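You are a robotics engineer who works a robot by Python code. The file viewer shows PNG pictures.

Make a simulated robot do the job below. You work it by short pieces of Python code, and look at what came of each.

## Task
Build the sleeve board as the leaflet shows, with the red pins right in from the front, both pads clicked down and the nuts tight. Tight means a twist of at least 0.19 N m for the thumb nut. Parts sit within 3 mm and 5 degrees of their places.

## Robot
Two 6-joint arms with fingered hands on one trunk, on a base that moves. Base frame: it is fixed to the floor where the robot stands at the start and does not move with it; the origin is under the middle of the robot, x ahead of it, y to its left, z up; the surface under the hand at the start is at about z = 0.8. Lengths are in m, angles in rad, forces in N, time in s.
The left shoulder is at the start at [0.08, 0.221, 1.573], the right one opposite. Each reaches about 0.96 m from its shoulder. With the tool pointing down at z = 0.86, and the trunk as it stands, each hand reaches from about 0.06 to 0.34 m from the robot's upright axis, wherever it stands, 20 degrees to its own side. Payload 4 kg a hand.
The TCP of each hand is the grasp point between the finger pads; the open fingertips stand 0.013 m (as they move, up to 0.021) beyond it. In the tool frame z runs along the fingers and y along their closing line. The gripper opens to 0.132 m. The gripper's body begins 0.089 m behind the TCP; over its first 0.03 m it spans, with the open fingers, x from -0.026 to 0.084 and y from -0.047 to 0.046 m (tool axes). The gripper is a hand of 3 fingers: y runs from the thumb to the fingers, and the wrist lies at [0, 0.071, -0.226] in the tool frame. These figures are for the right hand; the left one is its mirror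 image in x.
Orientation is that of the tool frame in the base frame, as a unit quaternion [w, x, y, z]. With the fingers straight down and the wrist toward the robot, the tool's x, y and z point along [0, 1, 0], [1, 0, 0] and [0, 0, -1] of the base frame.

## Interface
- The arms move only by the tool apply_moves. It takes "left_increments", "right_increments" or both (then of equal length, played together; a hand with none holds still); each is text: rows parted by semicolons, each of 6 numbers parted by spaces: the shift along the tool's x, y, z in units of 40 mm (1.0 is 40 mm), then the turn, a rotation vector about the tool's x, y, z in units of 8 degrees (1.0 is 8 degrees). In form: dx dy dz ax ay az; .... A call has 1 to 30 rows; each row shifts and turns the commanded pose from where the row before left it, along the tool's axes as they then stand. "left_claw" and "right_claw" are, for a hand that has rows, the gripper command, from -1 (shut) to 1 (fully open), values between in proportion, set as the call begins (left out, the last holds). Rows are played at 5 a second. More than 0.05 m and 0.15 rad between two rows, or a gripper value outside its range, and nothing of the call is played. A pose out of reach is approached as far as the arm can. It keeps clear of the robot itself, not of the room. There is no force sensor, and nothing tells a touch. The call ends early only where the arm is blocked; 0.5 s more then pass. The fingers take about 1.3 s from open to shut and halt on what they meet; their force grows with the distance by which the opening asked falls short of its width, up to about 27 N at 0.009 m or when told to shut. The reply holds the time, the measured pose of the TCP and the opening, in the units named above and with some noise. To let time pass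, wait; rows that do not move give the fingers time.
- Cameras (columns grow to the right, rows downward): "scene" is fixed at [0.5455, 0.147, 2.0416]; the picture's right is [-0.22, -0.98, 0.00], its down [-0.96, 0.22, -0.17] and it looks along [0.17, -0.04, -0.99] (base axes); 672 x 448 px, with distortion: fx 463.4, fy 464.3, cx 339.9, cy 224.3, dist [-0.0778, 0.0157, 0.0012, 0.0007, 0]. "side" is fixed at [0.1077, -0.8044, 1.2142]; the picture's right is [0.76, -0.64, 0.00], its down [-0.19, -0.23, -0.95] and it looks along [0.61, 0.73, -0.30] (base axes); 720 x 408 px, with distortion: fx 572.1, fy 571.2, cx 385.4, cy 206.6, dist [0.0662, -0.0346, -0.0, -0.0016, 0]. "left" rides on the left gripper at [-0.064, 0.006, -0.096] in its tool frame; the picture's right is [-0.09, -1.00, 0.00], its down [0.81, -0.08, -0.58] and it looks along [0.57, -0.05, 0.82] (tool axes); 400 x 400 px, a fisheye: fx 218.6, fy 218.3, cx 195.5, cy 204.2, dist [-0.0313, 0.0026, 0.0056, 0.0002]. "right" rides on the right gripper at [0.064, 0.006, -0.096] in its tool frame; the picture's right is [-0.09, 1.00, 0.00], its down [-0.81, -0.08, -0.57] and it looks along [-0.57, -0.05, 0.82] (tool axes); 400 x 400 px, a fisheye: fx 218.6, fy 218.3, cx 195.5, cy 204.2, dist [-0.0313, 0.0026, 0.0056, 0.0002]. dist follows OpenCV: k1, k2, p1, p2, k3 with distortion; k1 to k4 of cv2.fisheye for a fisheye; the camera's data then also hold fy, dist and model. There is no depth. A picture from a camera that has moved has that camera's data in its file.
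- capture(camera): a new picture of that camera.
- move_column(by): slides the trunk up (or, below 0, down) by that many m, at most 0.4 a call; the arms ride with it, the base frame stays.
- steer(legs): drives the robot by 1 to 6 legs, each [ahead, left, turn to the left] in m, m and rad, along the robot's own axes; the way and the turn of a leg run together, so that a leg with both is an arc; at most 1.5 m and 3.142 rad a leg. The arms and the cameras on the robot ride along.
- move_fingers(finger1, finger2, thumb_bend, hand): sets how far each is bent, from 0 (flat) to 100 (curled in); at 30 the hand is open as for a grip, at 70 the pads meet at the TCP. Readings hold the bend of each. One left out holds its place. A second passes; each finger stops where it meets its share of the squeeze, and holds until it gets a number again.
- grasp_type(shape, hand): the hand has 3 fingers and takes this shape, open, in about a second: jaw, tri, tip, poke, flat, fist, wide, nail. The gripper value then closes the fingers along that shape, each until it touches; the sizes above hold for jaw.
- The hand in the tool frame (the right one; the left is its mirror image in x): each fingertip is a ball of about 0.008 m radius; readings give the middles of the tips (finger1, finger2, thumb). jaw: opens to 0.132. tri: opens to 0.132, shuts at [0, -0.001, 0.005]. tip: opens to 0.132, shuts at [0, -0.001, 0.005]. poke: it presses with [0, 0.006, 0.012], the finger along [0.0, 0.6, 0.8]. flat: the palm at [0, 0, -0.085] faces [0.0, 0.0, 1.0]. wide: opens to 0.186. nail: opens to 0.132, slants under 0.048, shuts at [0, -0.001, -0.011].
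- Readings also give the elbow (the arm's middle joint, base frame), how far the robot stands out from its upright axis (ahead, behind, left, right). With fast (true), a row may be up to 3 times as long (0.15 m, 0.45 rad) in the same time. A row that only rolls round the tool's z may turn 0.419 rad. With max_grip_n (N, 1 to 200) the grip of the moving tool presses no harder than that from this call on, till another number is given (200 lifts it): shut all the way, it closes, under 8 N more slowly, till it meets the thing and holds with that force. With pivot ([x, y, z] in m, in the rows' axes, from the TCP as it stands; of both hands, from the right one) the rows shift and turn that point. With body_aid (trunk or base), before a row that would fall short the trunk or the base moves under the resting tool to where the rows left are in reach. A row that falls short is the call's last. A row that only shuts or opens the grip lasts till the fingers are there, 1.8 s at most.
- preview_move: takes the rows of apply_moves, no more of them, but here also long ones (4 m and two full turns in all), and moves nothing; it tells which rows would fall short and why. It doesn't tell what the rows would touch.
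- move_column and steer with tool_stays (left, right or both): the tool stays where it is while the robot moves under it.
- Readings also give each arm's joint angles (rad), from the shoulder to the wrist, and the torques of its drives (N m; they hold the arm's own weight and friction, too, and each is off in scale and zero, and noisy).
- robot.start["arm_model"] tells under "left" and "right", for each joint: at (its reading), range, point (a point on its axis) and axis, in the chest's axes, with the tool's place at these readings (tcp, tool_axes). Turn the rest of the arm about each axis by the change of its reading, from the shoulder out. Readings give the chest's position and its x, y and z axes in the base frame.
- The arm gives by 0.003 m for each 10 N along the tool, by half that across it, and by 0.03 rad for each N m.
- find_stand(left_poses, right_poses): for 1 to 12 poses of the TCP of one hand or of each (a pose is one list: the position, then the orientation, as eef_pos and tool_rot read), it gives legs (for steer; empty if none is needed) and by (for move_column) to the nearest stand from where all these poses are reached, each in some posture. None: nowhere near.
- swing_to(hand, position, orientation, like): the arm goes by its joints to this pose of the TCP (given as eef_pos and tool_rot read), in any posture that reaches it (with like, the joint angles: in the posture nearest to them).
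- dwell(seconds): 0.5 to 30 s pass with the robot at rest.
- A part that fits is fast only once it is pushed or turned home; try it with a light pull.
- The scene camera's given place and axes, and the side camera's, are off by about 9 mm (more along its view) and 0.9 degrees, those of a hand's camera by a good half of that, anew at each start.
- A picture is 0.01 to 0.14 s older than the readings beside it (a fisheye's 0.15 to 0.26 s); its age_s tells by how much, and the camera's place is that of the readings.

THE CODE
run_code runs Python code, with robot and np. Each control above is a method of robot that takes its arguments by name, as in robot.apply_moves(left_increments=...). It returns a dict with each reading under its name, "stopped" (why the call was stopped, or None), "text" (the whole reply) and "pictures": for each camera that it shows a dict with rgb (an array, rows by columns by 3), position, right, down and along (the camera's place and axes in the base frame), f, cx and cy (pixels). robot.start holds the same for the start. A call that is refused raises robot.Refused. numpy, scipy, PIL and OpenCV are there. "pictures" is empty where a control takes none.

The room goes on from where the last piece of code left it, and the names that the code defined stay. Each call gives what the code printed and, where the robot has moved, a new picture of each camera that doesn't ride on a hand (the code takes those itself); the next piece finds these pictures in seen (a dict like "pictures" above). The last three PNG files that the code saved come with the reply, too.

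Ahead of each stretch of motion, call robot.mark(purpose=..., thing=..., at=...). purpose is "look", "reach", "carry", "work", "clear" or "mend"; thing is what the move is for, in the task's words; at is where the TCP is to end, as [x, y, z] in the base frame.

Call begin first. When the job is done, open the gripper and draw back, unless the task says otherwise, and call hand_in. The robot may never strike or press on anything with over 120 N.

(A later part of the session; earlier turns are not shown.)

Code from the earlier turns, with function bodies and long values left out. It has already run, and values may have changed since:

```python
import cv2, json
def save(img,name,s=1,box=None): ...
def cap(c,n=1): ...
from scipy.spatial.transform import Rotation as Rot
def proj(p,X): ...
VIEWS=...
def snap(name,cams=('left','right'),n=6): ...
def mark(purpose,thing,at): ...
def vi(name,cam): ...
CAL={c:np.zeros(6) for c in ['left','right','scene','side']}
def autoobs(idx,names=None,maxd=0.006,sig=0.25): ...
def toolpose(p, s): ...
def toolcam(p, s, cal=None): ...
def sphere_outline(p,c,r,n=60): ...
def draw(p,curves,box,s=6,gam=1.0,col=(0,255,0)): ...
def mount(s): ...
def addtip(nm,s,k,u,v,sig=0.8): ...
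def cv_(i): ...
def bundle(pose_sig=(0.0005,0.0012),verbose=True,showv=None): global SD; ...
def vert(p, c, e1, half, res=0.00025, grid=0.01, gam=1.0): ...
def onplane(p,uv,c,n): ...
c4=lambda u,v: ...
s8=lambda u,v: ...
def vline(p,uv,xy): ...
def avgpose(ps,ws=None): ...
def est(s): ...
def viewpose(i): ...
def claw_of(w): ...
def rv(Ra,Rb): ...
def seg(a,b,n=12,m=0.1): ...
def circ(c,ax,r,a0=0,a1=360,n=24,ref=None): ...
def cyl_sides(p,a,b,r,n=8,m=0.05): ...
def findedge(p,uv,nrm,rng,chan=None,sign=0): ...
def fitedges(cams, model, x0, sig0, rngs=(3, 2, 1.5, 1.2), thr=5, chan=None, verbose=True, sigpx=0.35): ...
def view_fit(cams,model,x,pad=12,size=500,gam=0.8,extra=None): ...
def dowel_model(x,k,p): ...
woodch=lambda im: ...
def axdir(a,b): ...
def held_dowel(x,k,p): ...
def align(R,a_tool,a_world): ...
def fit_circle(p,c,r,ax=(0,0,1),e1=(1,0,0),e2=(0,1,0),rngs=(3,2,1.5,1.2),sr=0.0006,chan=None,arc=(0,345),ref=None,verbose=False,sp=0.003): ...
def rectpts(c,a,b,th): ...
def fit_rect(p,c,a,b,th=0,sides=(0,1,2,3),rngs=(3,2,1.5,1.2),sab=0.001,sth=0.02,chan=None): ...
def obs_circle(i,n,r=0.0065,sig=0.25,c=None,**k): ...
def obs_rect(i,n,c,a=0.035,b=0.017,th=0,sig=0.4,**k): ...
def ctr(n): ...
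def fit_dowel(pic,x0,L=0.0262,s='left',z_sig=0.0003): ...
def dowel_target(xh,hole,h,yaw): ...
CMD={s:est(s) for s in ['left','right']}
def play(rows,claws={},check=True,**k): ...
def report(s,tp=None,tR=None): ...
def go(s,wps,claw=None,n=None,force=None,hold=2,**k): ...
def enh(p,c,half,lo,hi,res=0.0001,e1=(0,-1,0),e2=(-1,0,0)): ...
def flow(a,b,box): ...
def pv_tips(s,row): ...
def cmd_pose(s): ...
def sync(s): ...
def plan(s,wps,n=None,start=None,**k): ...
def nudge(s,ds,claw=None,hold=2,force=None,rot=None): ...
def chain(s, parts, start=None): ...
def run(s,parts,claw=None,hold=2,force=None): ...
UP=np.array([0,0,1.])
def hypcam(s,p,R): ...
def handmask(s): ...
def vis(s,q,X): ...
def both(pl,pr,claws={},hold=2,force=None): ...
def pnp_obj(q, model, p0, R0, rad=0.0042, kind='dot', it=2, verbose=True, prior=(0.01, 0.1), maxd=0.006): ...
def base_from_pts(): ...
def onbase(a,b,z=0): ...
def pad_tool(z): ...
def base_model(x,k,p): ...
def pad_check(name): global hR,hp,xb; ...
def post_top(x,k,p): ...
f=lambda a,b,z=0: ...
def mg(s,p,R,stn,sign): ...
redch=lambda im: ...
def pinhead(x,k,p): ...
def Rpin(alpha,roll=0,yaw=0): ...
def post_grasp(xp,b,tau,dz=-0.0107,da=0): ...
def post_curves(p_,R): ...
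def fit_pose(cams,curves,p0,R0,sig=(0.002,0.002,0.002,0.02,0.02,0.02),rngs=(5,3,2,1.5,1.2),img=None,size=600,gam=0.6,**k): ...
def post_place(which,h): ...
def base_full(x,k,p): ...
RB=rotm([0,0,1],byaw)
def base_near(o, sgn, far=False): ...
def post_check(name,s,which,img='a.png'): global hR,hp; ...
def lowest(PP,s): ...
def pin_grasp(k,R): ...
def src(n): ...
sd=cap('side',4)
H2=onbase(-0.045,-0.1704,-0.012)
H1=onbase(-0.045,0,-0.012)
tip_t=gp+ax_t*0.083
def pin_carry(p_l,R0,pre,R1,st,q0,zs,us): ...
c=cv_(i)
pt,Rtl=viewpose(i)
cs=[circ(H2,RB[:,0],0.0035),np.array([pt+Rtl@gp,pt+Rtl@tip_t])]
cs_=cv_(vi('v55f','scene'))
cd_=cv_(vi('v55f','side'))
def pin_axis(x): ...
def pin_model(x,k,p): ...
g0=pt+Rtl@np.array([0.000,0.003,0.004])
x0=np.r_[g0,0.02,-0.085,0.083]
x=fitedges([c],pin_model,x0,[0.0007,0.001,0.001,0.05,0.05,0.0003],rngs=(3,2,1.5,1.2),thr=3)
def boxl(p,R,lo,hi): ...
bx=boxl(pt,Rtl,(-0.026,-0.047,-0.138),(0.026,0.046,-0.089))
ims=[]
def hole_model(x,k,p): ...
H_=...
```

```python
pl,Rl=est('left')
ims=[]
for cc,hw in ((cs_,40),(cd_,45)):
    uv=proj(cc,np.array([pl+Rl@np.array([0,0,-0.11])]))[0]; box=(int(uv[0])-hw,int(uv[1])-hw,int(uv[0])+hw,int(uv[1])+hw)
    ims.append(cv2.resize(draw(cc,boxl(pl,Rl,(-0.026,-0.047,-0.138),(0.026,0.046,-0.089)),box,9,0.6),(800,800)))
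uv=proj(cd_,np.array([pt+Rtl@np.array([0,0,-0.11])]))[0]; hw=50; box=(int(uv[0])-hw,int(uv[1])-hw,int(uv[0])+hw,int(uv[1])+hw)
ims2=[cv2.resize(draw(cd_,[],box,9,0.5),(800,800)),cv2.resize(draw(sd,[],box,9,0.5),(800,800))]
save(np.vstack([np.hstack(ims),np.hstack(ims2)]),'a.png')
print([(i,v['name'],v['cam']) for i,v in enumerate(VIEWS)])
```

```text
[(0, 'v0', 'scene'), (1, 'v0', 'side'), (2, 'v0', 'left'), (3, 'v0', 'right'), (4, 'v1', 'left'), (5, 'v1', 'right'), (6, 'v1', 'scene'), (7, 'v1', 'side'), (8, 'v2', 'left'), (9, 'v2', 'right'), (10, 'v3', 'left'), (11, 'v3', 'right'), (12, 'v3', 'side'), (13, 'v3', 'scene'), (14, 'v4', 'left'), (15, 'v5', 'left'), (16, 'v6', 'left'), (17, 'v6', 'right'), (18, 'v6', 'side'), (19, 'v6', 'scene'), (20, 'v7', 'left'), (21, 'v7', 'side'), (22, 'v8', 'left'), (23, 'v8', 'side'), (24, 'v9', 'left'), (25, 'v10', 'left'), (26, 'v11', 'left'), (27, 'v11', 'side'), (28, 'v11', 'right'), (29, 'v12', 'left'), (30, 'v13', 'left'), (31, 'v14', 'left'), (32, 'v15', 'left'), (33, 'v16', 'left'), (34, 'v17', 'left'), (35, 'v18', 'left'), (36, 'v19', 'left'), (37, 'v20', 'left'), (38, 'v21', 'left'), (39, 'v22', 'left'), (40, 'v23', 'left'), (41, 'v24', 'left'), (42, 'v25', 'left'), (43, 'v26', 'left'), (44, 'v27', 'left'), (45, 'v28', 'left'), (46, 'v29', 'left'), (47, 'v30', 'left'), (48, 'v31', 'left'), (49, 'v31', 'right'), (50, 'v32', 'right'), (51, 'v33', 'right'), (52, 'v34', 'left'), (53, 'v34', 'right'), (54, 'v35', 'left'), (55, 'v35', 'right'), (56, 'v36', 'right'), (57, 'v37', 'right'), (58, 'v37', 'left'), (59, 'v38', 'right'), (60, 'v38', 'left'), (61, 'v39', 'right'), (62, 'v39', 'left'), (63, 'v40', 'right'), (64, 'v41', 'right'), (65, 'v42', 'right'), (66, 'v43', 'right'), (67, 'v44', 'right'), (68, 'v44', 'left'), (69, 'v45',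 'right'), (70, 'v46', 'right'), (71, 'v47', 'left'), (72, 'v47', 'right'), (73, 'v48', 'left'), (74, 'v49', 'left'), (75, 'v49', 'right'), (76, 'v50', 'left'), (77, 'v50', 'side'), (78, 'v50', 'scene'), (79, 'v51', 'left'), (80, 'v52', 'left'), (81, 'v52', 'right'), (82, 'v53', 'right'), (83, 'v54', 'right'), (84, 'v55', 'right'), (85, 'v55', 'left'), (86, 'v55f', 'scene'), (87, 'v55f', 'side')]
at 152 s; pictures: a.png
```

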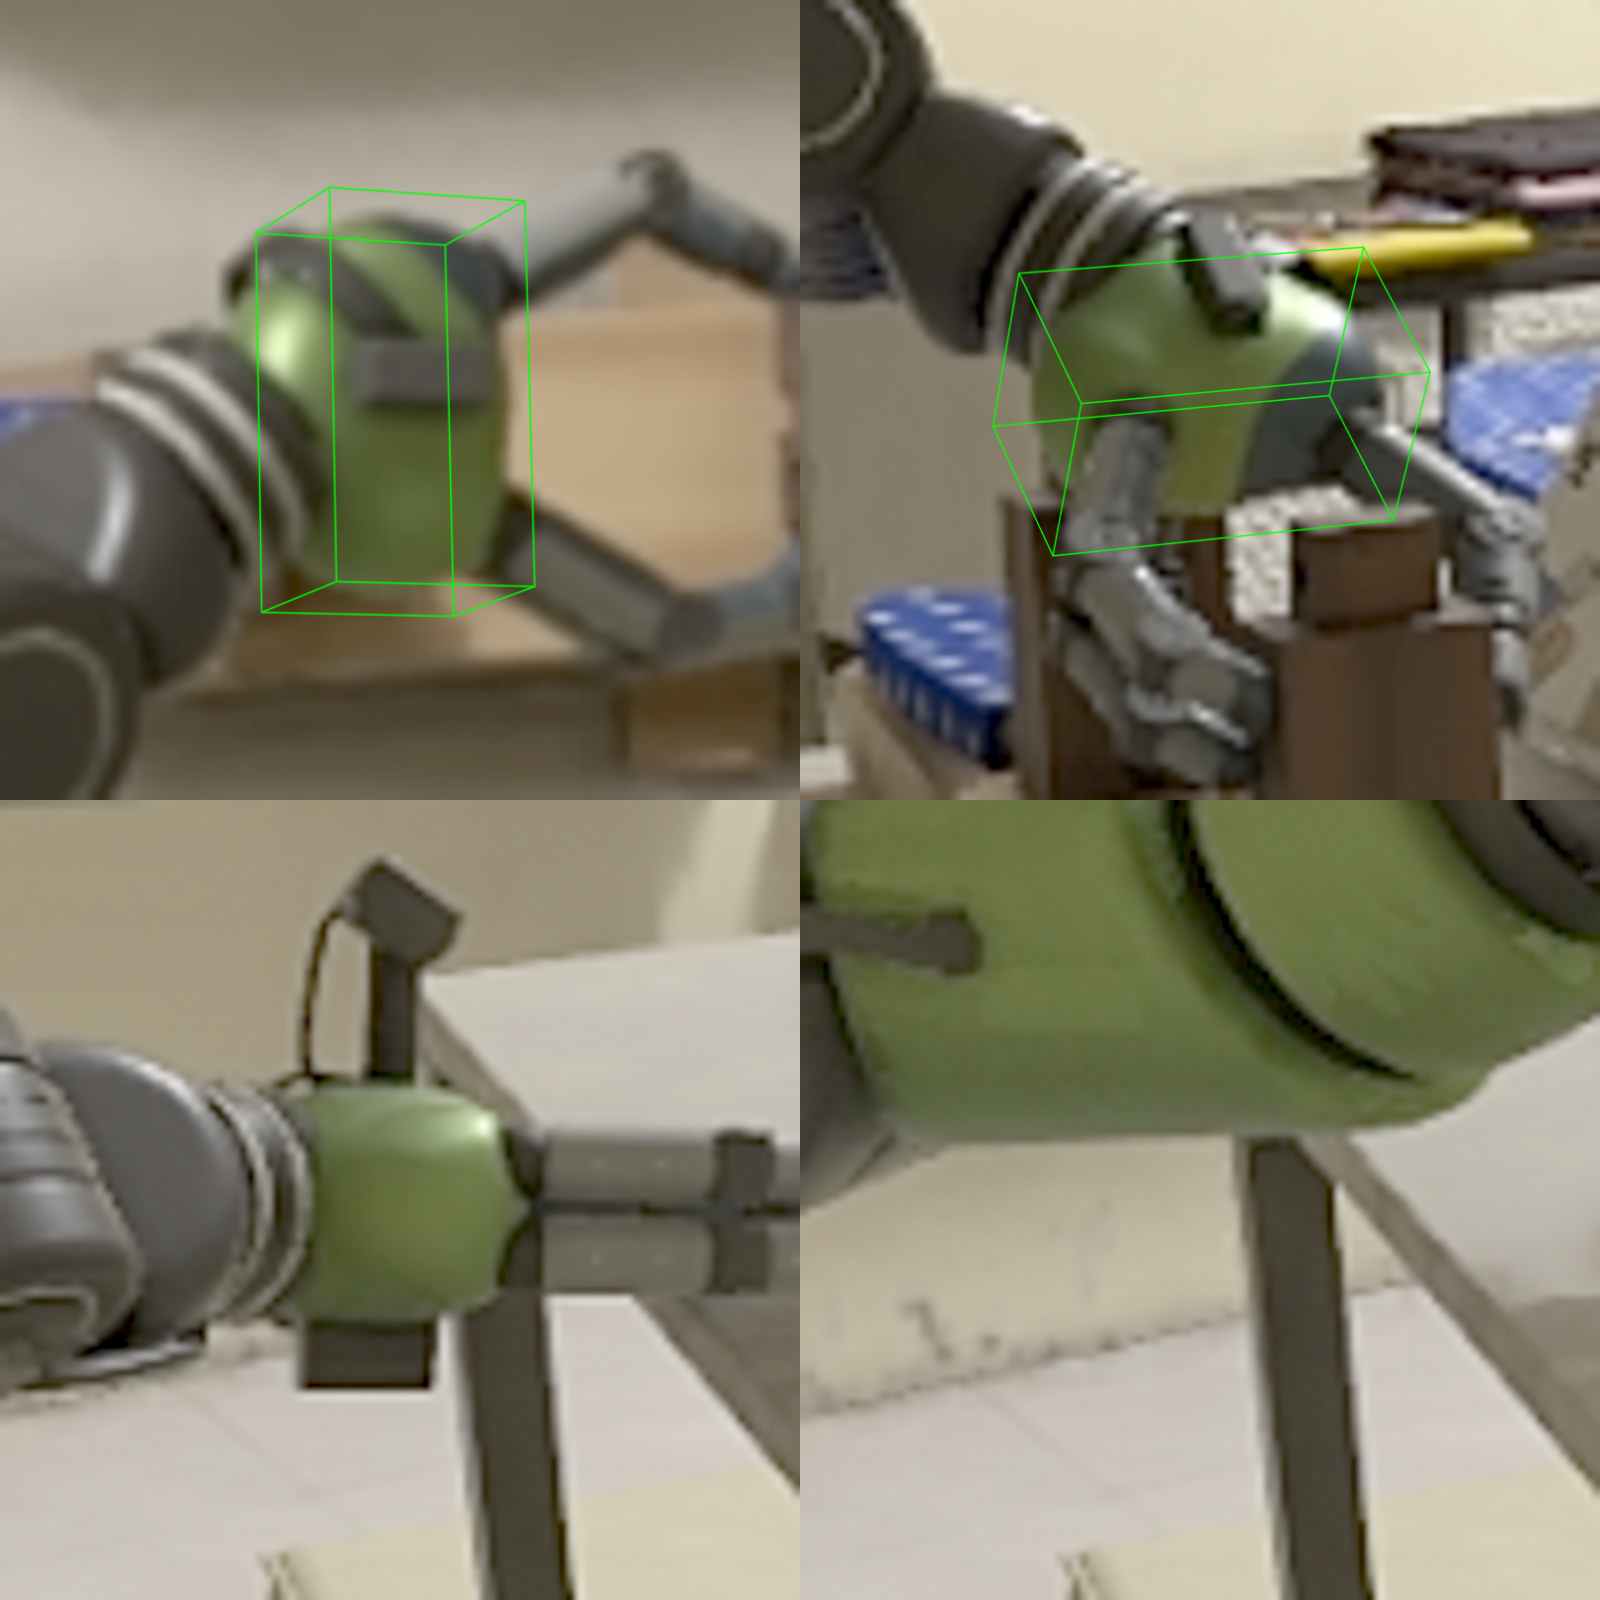

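```python
def pin_inhand(x,pt,Rtl): return Rtl.T@(x[:3]-pt),Rtl.T@pin_axis(x)
def rot_between(a,b):
    v=np.cross(a,b); return Rot.from_rotvec(v/np.linalg.norm(v)*np.arcsin(np.linalg.norm(v))).as_matrix()
def pin_target(g_t,a_t,R0,hole,gap,droop=0.0,L=0.083):
    want=RB[:,0]-UP*np.radians(droop); want/=np.linalg.norm(want)
    R1=rot_between(R0@a_t,want)@R0
    return hole-RB[:,0]*gap-R1@(g_t+a_t*L),R1
g_t,a_t=pin_inhand(x,pt,Rtl)
hole=H2+RB@np.array([0,-0.0006,0])
p1,R1=pin_target(g_t,a_t,Rtl,hole,0.005,0.5)
pe,Re=est('right'); print('view-est',(pt-pe)*1000, 'view-cmd',(pt-CMD['right'][0])*1000,rv(Rtl,CMD['right'][1]))
print(p1,R1.round(3))
# command: same change of pose as seen, half of the standing error is expected to be corrected by itself
pc,Rc=CMD['right']; tgt=p1+(pe-pt)*0.7+(pc-pe)*0.3; Rg_=R1@Rtl.T@Rc
run('right',[([(tgt,Rg_)],dict(n=4,ease=1))],hold=3)
snap('v56',('right',),n=10); i=vi('v56','right'); c=cv_(i); pt,Rtl=viewpose(i)
def fit_pin(c,pt,Rtl,g_t,a_t,**k):
    a=Rtl@a_t; x0=np.r_[pt+Rtl@g_t,a[1]/a[0],a[2]/a[0],0.083]
    return fitedges([c],pin_model,x0,[0.0003,0.0005,0.0005,0.03,0.03,0.0001],rngs=(2,1.5,1.2),thr=3,**k)
x=fit_pin(c,pt,Rtl,g_t,a_t); print('tip',x[:3]+pin_axis(x)*x[5],pin_inhand(x,pt,Rtl))
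def pin_view(c,x,H_,name='a.png'):
    uv=proj(c,np.array([H_]))[0]; box=(int(uv[0])-20,int(uv[1])-15,int(uv[0])+20,int(uv[1])+25)
    save(np.hstack([draw(c,[],box,15,0.7),draw(c,pin_model(x,0,c)+[circ(H_,RB[:,0],0.0035)],box,15,0.7),cv2.resize(c['rgb'],(600,600),interpolation=cv2.INTER_CUBIC)]),name)
pin_view(c,x,hole)
```

```text
view-est [-0.3976  0.2344  0.1656] view-cmd [ 0.1771  1.6148 -0.0513] [ 0.0027 -0.0192  0.1371]
[0.5668 0.3638 0.8276] [[ 0.093 -0.038  0.995]
 [ 0.253 -0.966 -0.06 ]
 [ 0.963  0.257 -0.08 ]]
right t 153.4 p [0.5677 0.3627 0.8275] err mm [ 0.9 -0.4 -0.1] deg [-0.24  0.23  0.05] | vs cmd [ 0.9 -0.4 -0.1] [-0.24  0.23  0.05] w 0.0077 tips [[0.0118, 0.0101, 0.0037], [-0.0115, 0.0107, 0.0038], [0.0003, -0.01, 0.0023]] q [-0.3  -0.39  1.95  0.98 -0.39  0.4 ] tq [-0.3   5.49  7.18  0.48  0.61 -0.23]
fit [ 0.572   0.3589  0.8286  0.0052 -0.0186  0.083 ] sd*1e3 [0.26 0.16 0.24 2.77 2.72 0.1 ] n 43 / 43 med 0.13
tip [0.655  0.3594 0.8271] (array([0.0003, 0.0041, 0.0042]), array([ 0.0805, -0.049 ,  0.9956]))
at 153 s; pictures: scene, side, a.png
```

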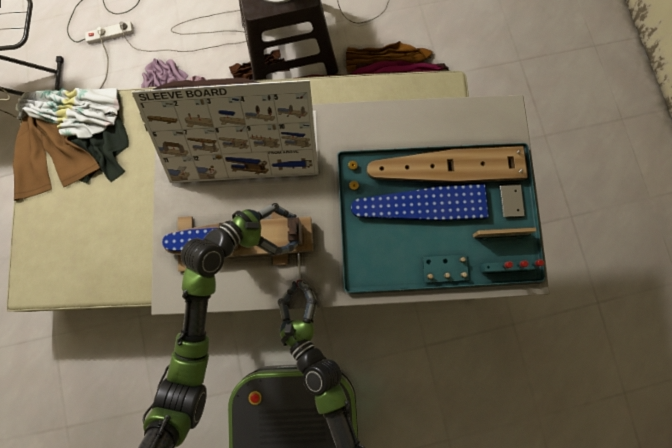

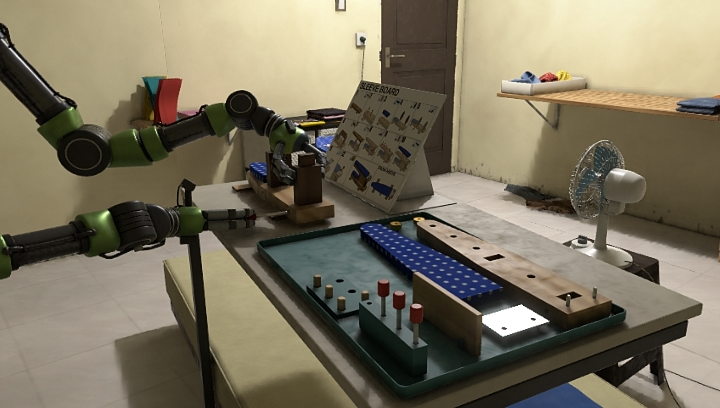

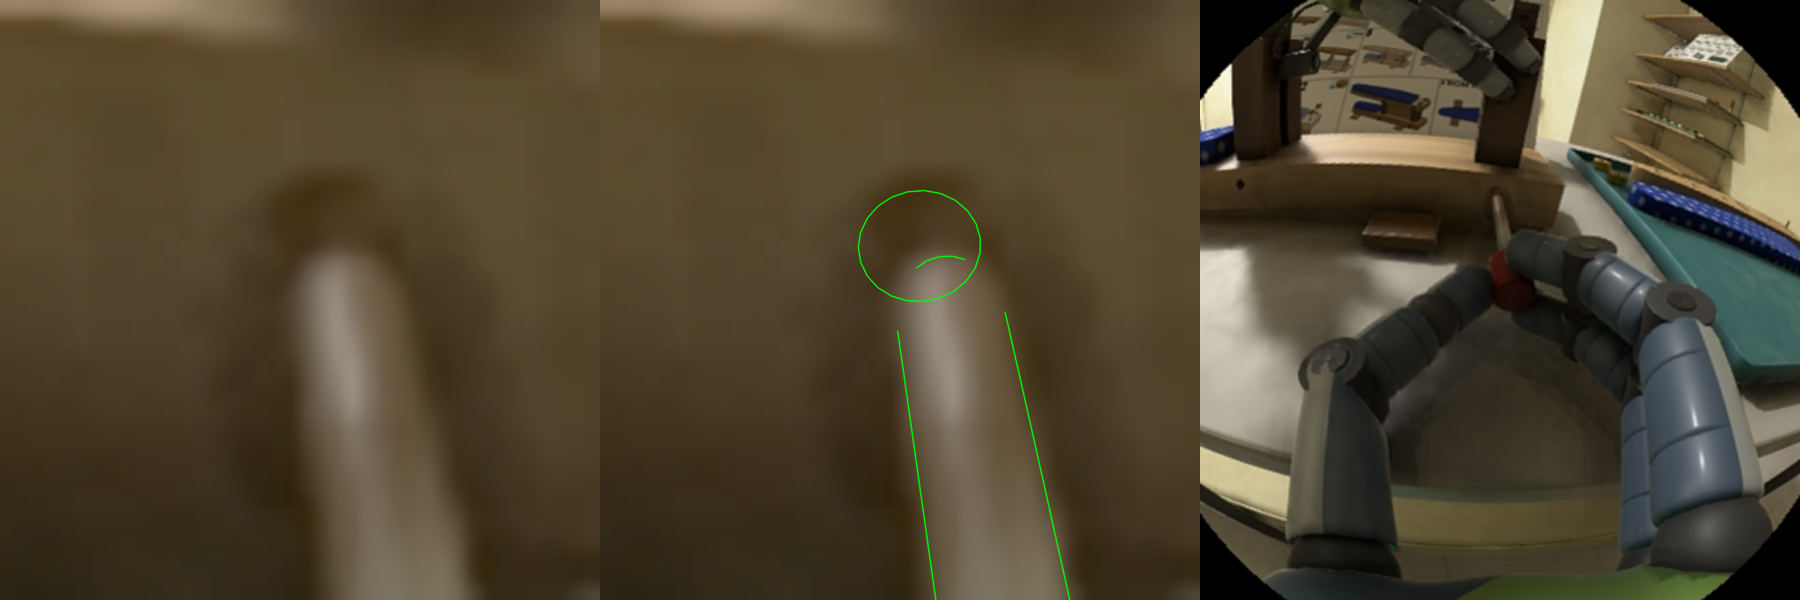

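```python
def front_model(cover):
    def m(x,k,p):
        R=RB@Rot.from_rotvec(x[3:6]).as_matrix(); f=lambda a,b,z:H2+x[:3]+R@np.array([a,b,z]); cs=[]
        for j,b in enumerate((0,0.1704)):
            cs.append(circ(f(0,b,0),R[:,0],0.0035,*((-100,100,14) if j==cover else (0,345,20)),ref=UP))
        cs.append(seg(f(0,-0.038,0.012),f(0,0.16,0.012),30,0))
        cs.append(seg(f(0,-0.0396-x[6],0.010),f(0,-0.0396-x[6],-0.015),10,0))
        return cs
    return m
c55=cv_(vi('v55','right'))
for cc,cov in((c55,-1),(c,0)):
    xb=fitedges([cc],front_model(cov),np.zeros(7),[0.002,0.002,0.002,0.002,0.002,0.002,0.001],rngs=(2.5,1.5,1.2),thr=2)
save(view_fit([c],front_model(0),xb,size=1400,gam=0.7)[400:1000],'a.png')
print('tip-hole',(x[:3]+pin_axis(x)*x[5]-H2-xb[:3])*1000)
snap('v56f',('scene','side'),n=16)
cs_=cv_(vi('v56f','scene')); cd_=cv_(vi('v56f','side'))
ims=[]
for cc in (cs_,cd_):
    uv=proj(cc,np.array([H2]))[0]; box=(int(uv[0])-20,int(uv[1])-15,int(uv[0])+20,int(uv[1])+15)
    ims.append(np.vstack([draw(cc,[],box,18,0.7),draw(cc,pin_model(x,0,cc)+front_model(-1)(xb,0,cc),box,18,0.7)]))
save(np.hstack(ims),'b.png')
```

```text
fit [ 0.0014 -0.0007 -0.0006 -0.0012 -0.0003  0.0002  0.0003] sd*1e3 [0.35 0.12 0.14 0.99 1.99 1.86 0.21] n 78 / 80 med 0.18
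fit [ 0.0021 -0.0005 -0.0003 -0.0004 -0.0002 -0.      0.0006] sd*1e3 [0.36 0.15 0.14 0.94 2.   1.89 0.25] n 70 / 74 med 0.15
tip-hole [-5.9464 -1.567  -0.8701]
at 153 s; pictures: a.png, b.png
```

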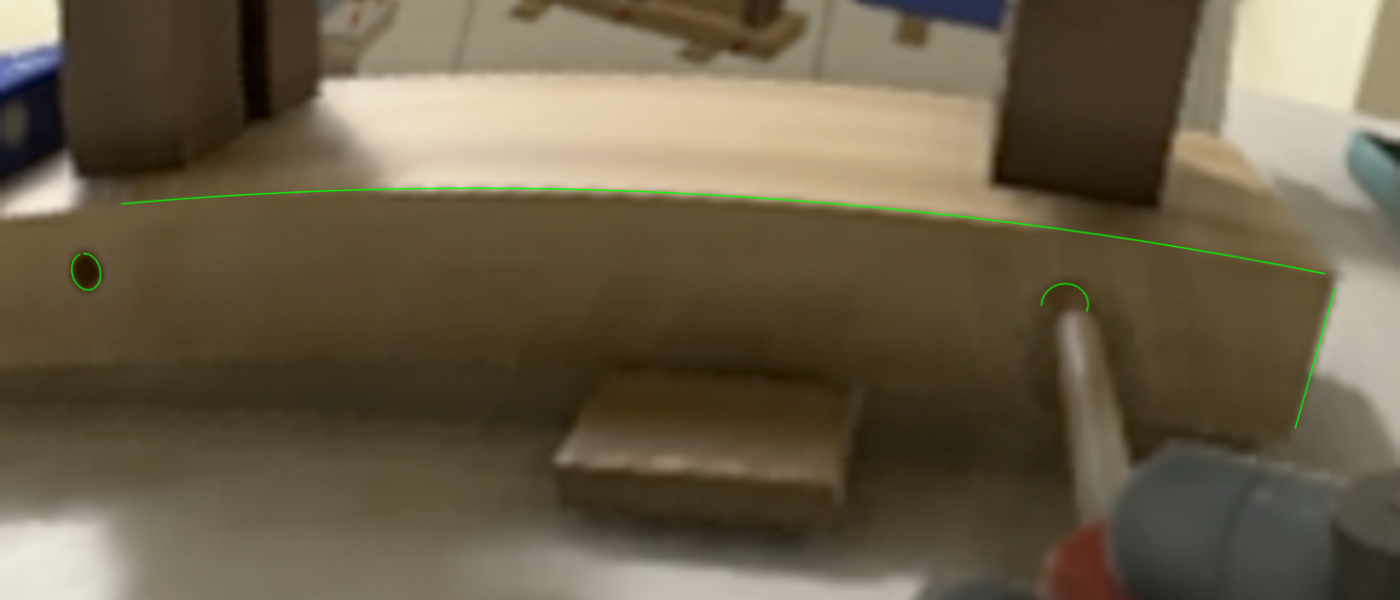

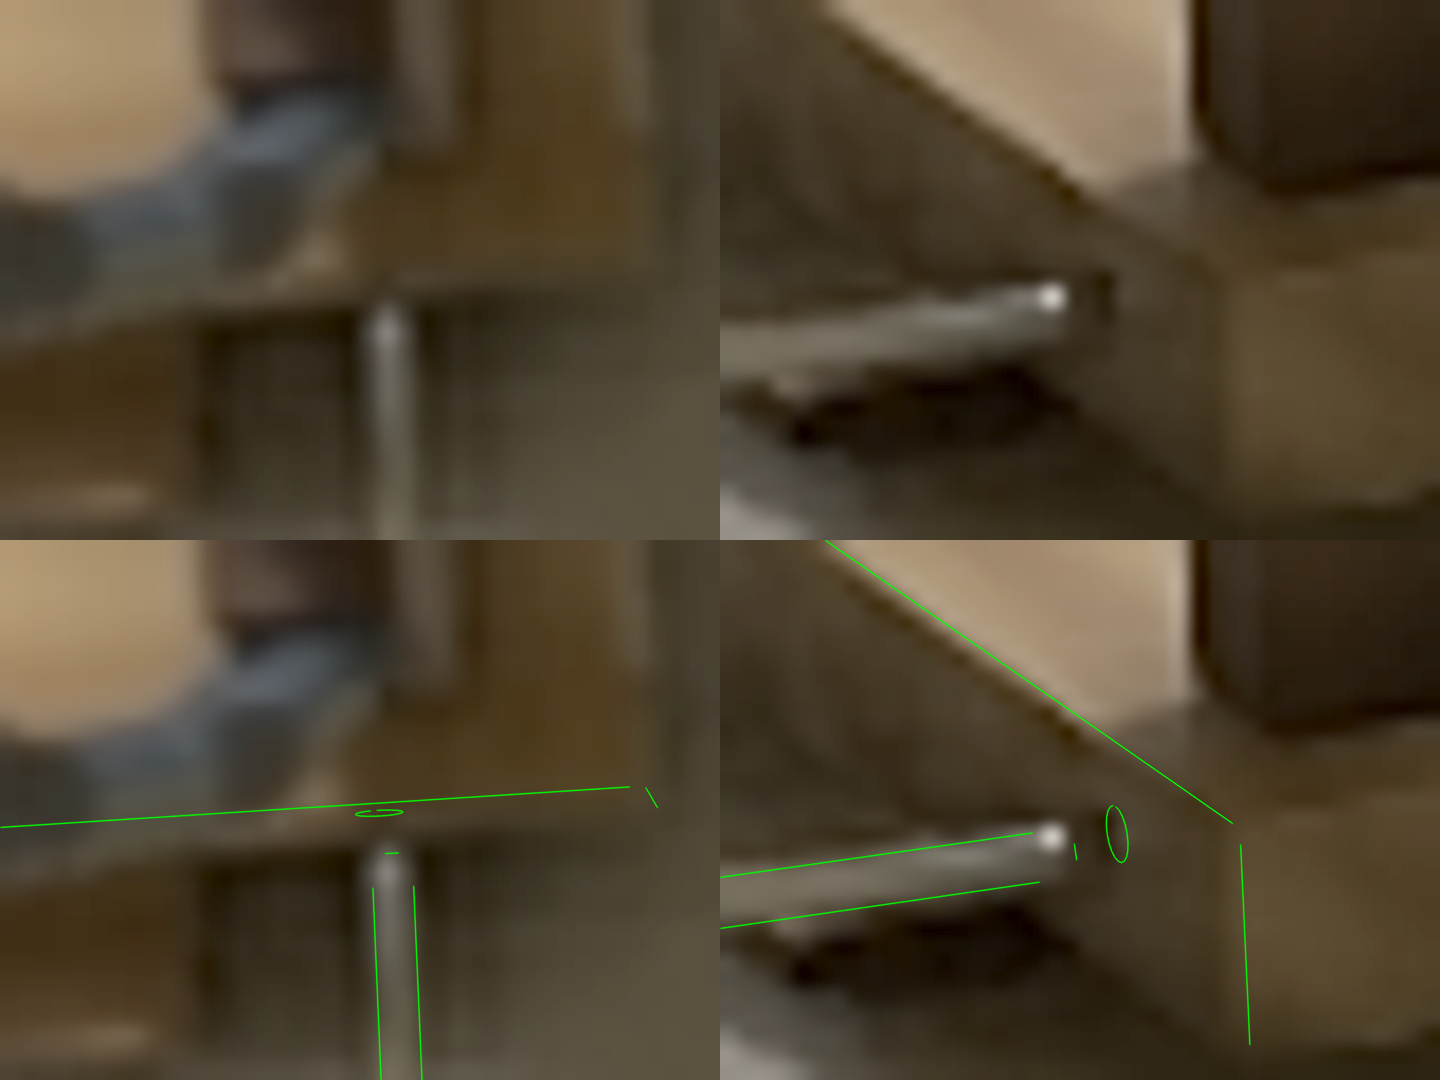

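```python
g_t,a_t=pin_inhand(x,pt,Rtl)
nudge('right',[(0.0025,0.0014,0.0014)],hold=3)
snap('v57',('right',),n=10); i=vi('v57','right'); c=cv_(i); pt,Rtl=viewpose(i)
x=fit_pin(c,pt,Rtl,g_t,a_t); print('tip',x[:3]+pin_axis(x)*x[5],pin_inhand(x,pt,Rtl))
def front2(H_,db,edge):
    def m(x,k,p):
        f=lambda a,b,z:H_+RB@(x[:3]+np.array([a,b,z]))
        return [circ(f(0,0,0),RB[:,0],0.0035,-70,70,14,ref=UP),seg(f(0,db[0],edge+x[3]),f(0,db[1],edge+x[3]),20,0)]
    return m
xb=fitedges([c],front2(H2,(-0.035,0.05),0.012),np.zeros(4),[1e-5,0.002,0.002,0.0003],rngs=(2,1.5,1.2),thr=2)
hv=H2+RB@xb[:3]; print('tip-hole',(x[:3]+pin_axis(x)*x[5]-hv)*1000)
pin_view(c,x,hv)
```

```text
right t 154.3 p [0.569  0.3647 0.8291]  | vs cmd [-0.4  0.1  0.1] [-0.2   0.27  0.11] w 0.0077 tips [[0.0118, 0.0101, 0.0037], [-0.0115, 0.0107, 0.0038], [0.0003, -0.01, 0.0023]] q [-0.3  -0.39  1.95  0.96 -0.39  0.42] tq [ 0.    5.09  7.2   0.51  0.66 -0.26]
fit [ 0.5729  0.3623  0.83    0.0078 -0.0203  0.083 ] sd*1e3 [0.26 0.16 0.25 2.8  2.74 0.1 ] n 43 / 43 med 0.11
tip [0.6559 0.3629 0.8284] (array([0.0003, 0.0041, 0.0042]), array([ 0.0802, -0.0496,  0.9955]))
fit [-0.     -0.001  -0.0003  0.0001] sd*1e3 [0.01 0.24 0.19 0.19] n 30 / 34 med 0.17
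tip-hole [-2.9913  2.4461  0.4311]
at 154 s; pictures: scene, side, a.png
```

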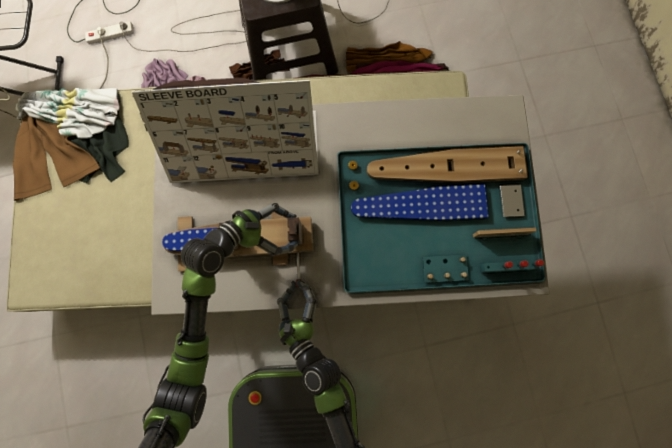

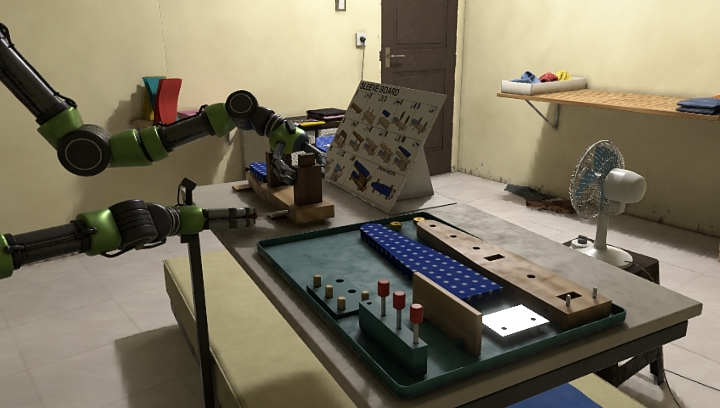

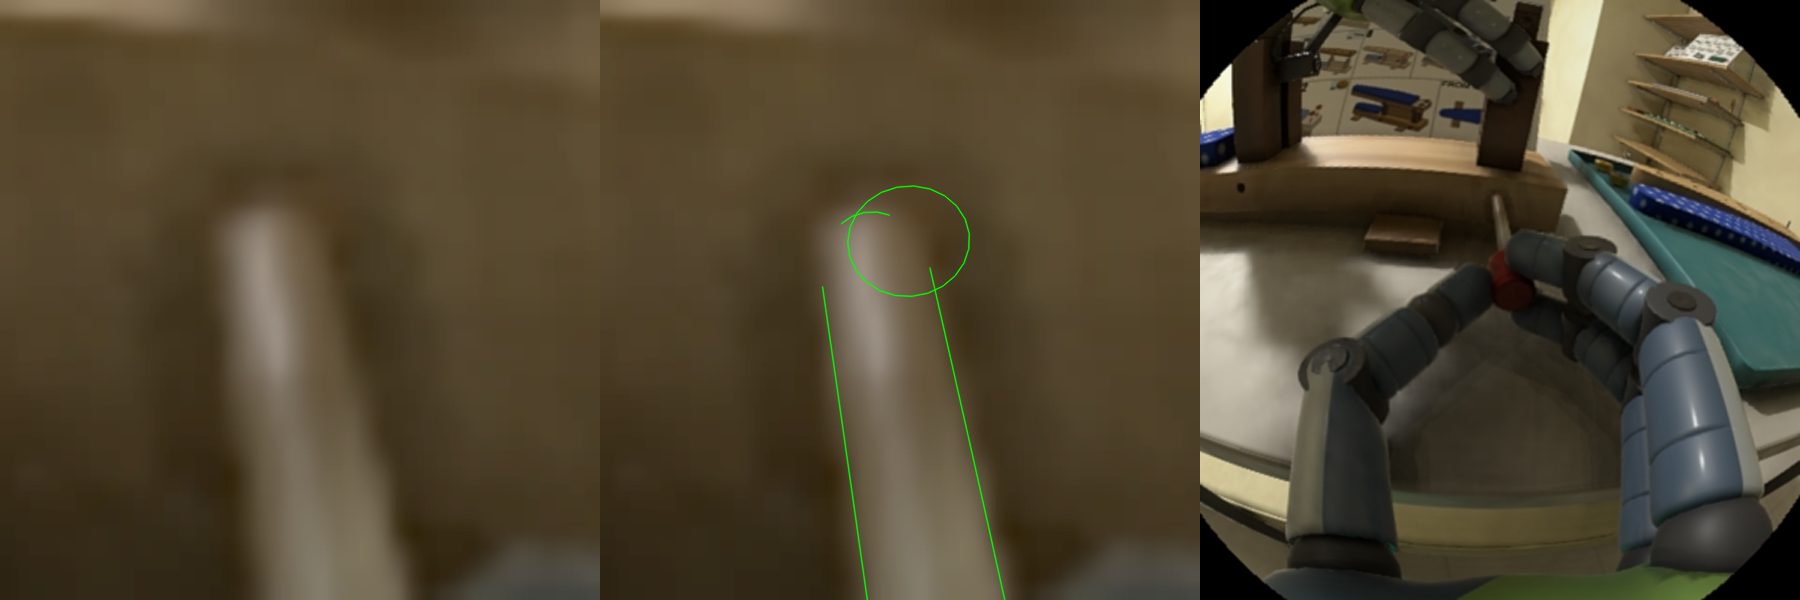

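```python
def ref_model(H_,db):
    def m(x,k,p):
        f=lambda a,b,z:H_+RB@np.array([a,b+x[0],z+x[1]])
        return [seg(f(0.017,s_*(0.014+x[2]),0.014),f(0.017,s_*(0.014+x[2]),0.04),14,0) for s_ in(-1,1)]+[seg(f(0.017,-0.012,0.012+x[3]),f(0.017,0.012,0.012+x[3]),12,0),seg(f(0,db[0],0.012),f(0,db[1],0.012),20,0)]
    return m
mm=ref_model(H2,(0.0,0.06))
for nm in('v55','v56','v57'):
    cc=cv_(vi(nm,'right')); xr=fitedges([cc],mm,np.zeros(4),[0.002,0.002,0.0005,0.001],rngs=(2.5,1.5,1.2),thr=3)
H_=H2; print(fitedges([c55],hole_model,[0,0,0.0035],[0.002,0.002,0.0001],rngs=(2,1.5,1.2),thr=2))
save(view_fit([c55,c],mm,xr,size=800),'a.png')
```

```text
fit [-0.0004 -0.0004 -0.0002  0.0005] sd*1e3 [0.07 0.08 0.07 0.14] n 59 / 60 med 0.11
fit [-0.0006  0.0002 -0.0003  0.0005] sd*1e3 [0.06 0.07 0.06 0.13] n 60 / 60 med 0.09
fit [ 0.0014 -0.0003 -0.0003  0.0006] sd*1e3 [0.07 0.08 0.06 0.13] n 58 / 60 med 0.11
fit [-0.0006  0.      0.0036] sd*1e3 [0.11 0.11 0.06] n 24 / 24 med 0.14
[-0.0006  0.      0.0036]
at 154 s; pictures: a.png
```

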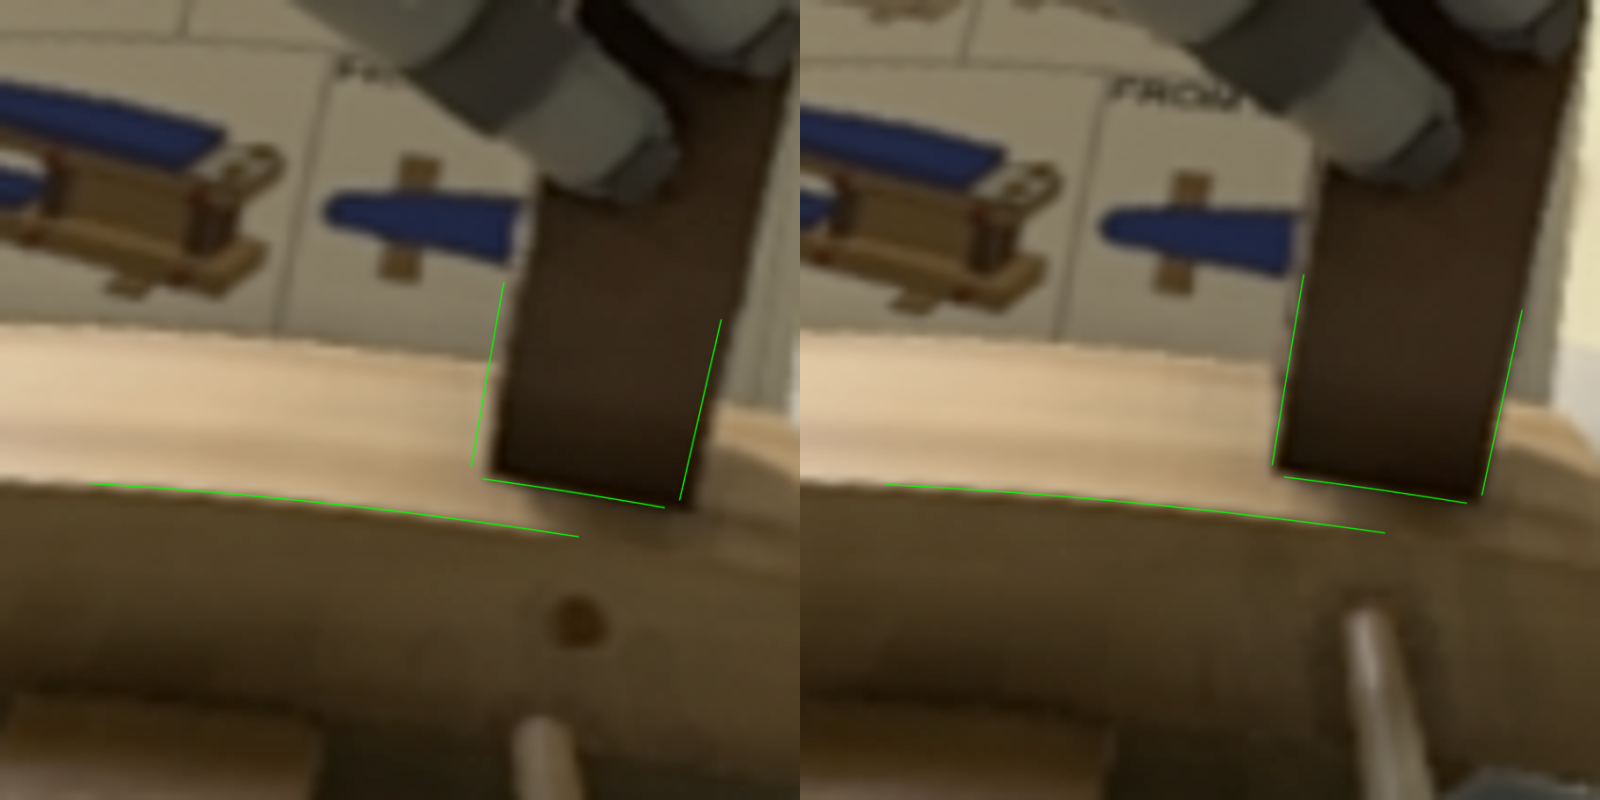

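```python
mark('work','red pin',CMD['right'][0]+RB[:,0]*0.073)
e=RB[:,0]
nudge('right',[e*0.003,e*0.003,e*0.004,e*0.005,e*0.005,e*0.004],hold=2)
snap('v58',('right',),n=6); i=vi('v58','right'); c=cv_(i); pt,Rtl=viewpose(i)
x=fit_pin(c,pt,Rtl,g_t,a_t); print('tip',x[:3]+pin_axis(x)*x[5],pin_inhand(x,pt,Rtl))
save(np.hstack([draw(c,pin_model(x,0,c),(150,100,250,220),7,0.7)[:800],cv2.resize(c['rgb'],(800,800),interpolation=cv2.INTER_CUBIC)]),'a.png')
```

```text
right t 156.0 p [0.5935 0.3637 0.8287]  | vs cmd [ 0.1 -1.1 -0.3] [-0.21  0.26  0.02] w 0.0077 tips [[0.0118, 0.0101, 0.0037], [-0.0115, 0.0107, 0.0038], [0.0003, -0.01, 0.0023]] q [-0.27 -0.33  1.91  0.96 -0.43  0.42] tq [-0.13  6.7   7.34  0.47  0.59 -0.2 ]
fit [ 0.597   0.3597  0.8294  0.0099 -0.0037  0.083 ] sd*1e3 [0.26 0.19 0.25 4.2  3.34 0.1 ] n 30 / 43 med 0.26
tip [0.68   0.3605 0.829 ] (array([0.0004, 0.004 , 0.0042]), array([ 0.0972, -0.0506,  0.994 ]))
at 156 s; pictures: scene, side, a.png
```

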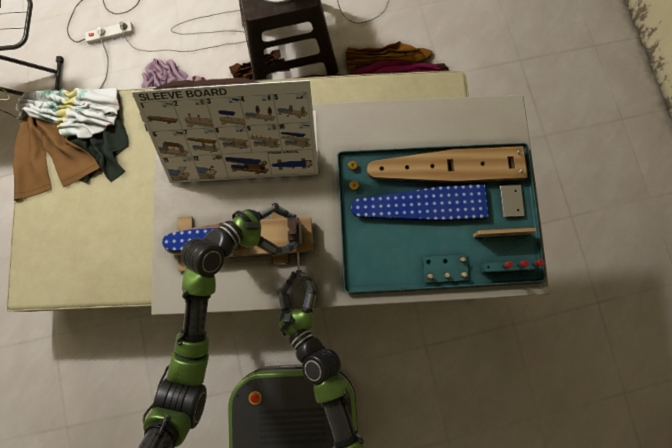

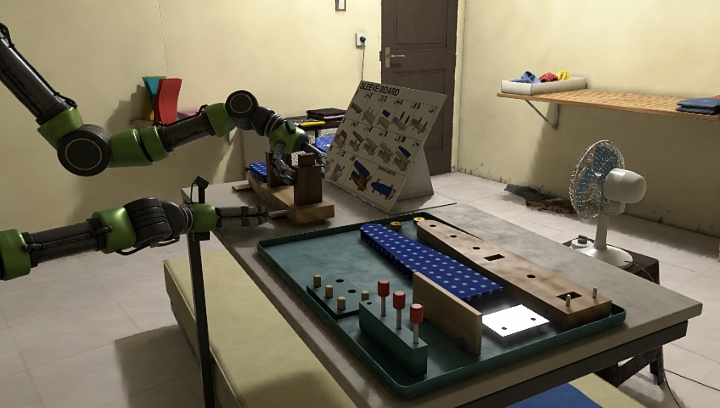

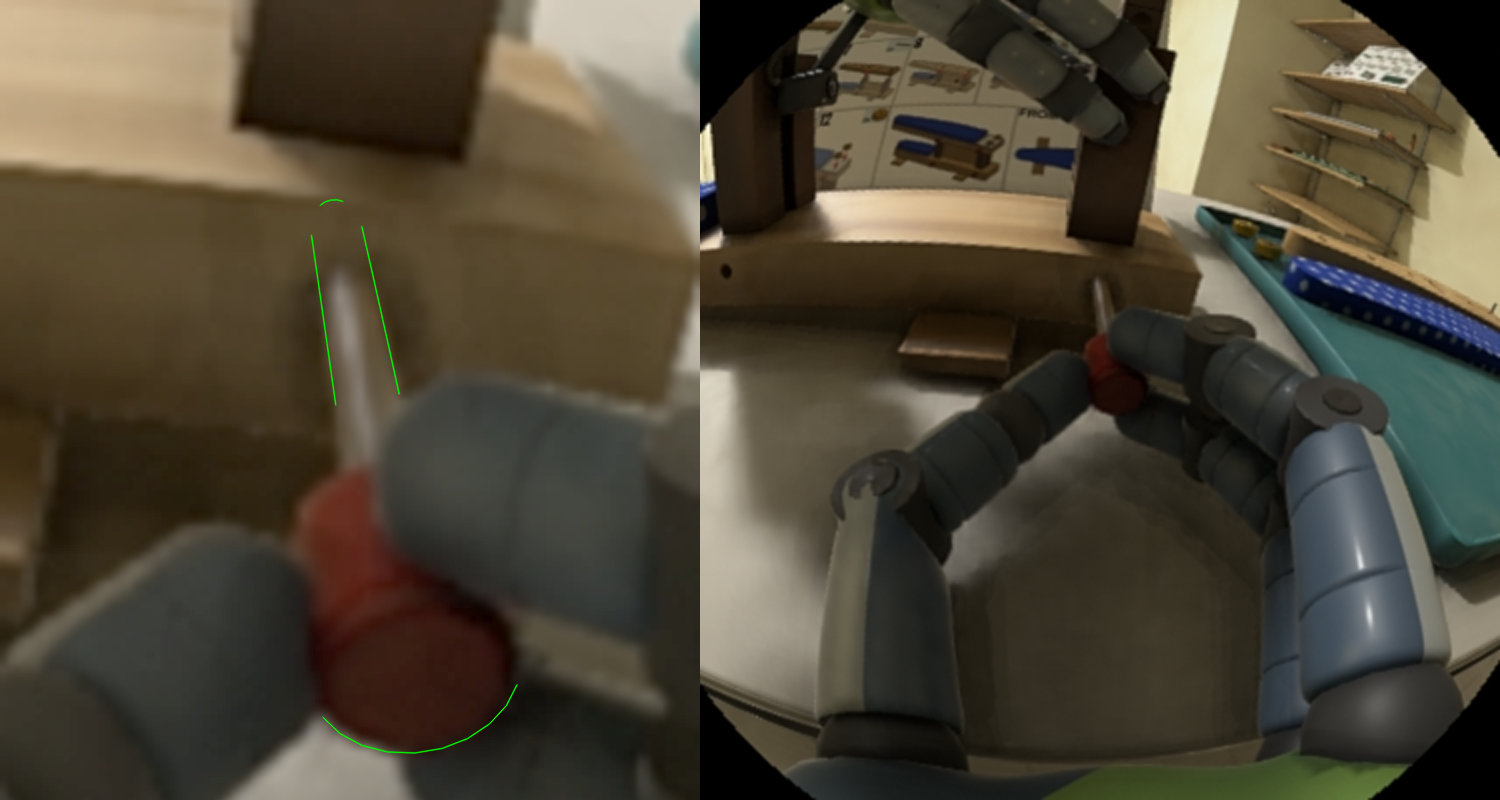

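```python
nudge('right',[e*0.003,e*0.003,e*0.003,e*0.003],hold=1,rot=(0,2,0))
pe,Re=est('right'); lag=(CMD['right'][0]-pe)@e; print('lag',lag)
c=cap('right',3); tc=toolcam(c,'right')
def head_shift(c,g_t,a_t):
    tc=toolcam(c,'right')
    m=lambda x,k,p:[circ(g_t+a_t*(x[0]-0.006)+np.array([0,x[1],0]),a_t,0.0076,110,250,12,ref=p['position']-g_t)]
    return fitedges([tc],m,[0,0],[0.003,0.001],rngs=(5,3,2,1.5),chan=redch,verbose=False)
hs=head_shift(c,g_t,a_t); print('head shift',hs, 'ref',head_shift(cv_(vi('v57','right')),g_t,a_t))
if lag<0.0022 and hs[0]>-0.0025:
    nudge('right',[e*0.005+UP*0.0001]*6,hold=2,rot=(0,6.5,0))
snap('v59',('right',),n=6); i=vi('v59','right'); c=cv_(i); pt,Rtl=viewpose(i); print(head_shift(c,g_t,a_t))
sd=cap('side',8); uv=proj(cd_,np.array([H2]))[0]; box=(int(uv[0])-110,int(uv[1])-60,int(uv[0])+30,int(uv[1])+40)
save(np.hstack([draw(sd,[],box,8,0.7),cv2.resize(c['rgb'],(800,800),interpolation=cv2.INTER_CUBIC)]),'a.png')
```

```text
right t 157.2 p [0.6049 0.3644 0.8303]  | vs cmd [-0.4 -0.6  1.3] [-0.09 -0.07  0.05] w 0.0076 tips [[0.0118, 0.0101, 0.0037], [-0.0115, 0.0107, 0.0038], [0.0003, -0.01, 0.0023]] q [-0.26 -0.3   1.9   0.9  -0.47  0.5 ] tq [ 0.16  7.19  6.52  0.53  0.57 -0.12]
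lag 0.0004277771887687077
head shift [0.0003 0.    ] ref [ 0.0001 -0.0001]
right t 159.1 p [0.6343 0.3654 0.83  ]  | vs cmd [-1.1  0.2  0.4] [-0.27 -0.21 -0.08] w 0.0076 tips [[0.0118, 0.0101, 0.0037], [-0.0115, 0.0107, 0.0038], [0.0, -0.0107, 0.004]] q [-0.24 -0.21  1.9   0.71 -0.62  0.74] tq [-0.04  9.57  6.    0.77  0.49 -0.09]
[-0.0002 -0.0002]
at 159 s; pictures: scene, side, a.png
```

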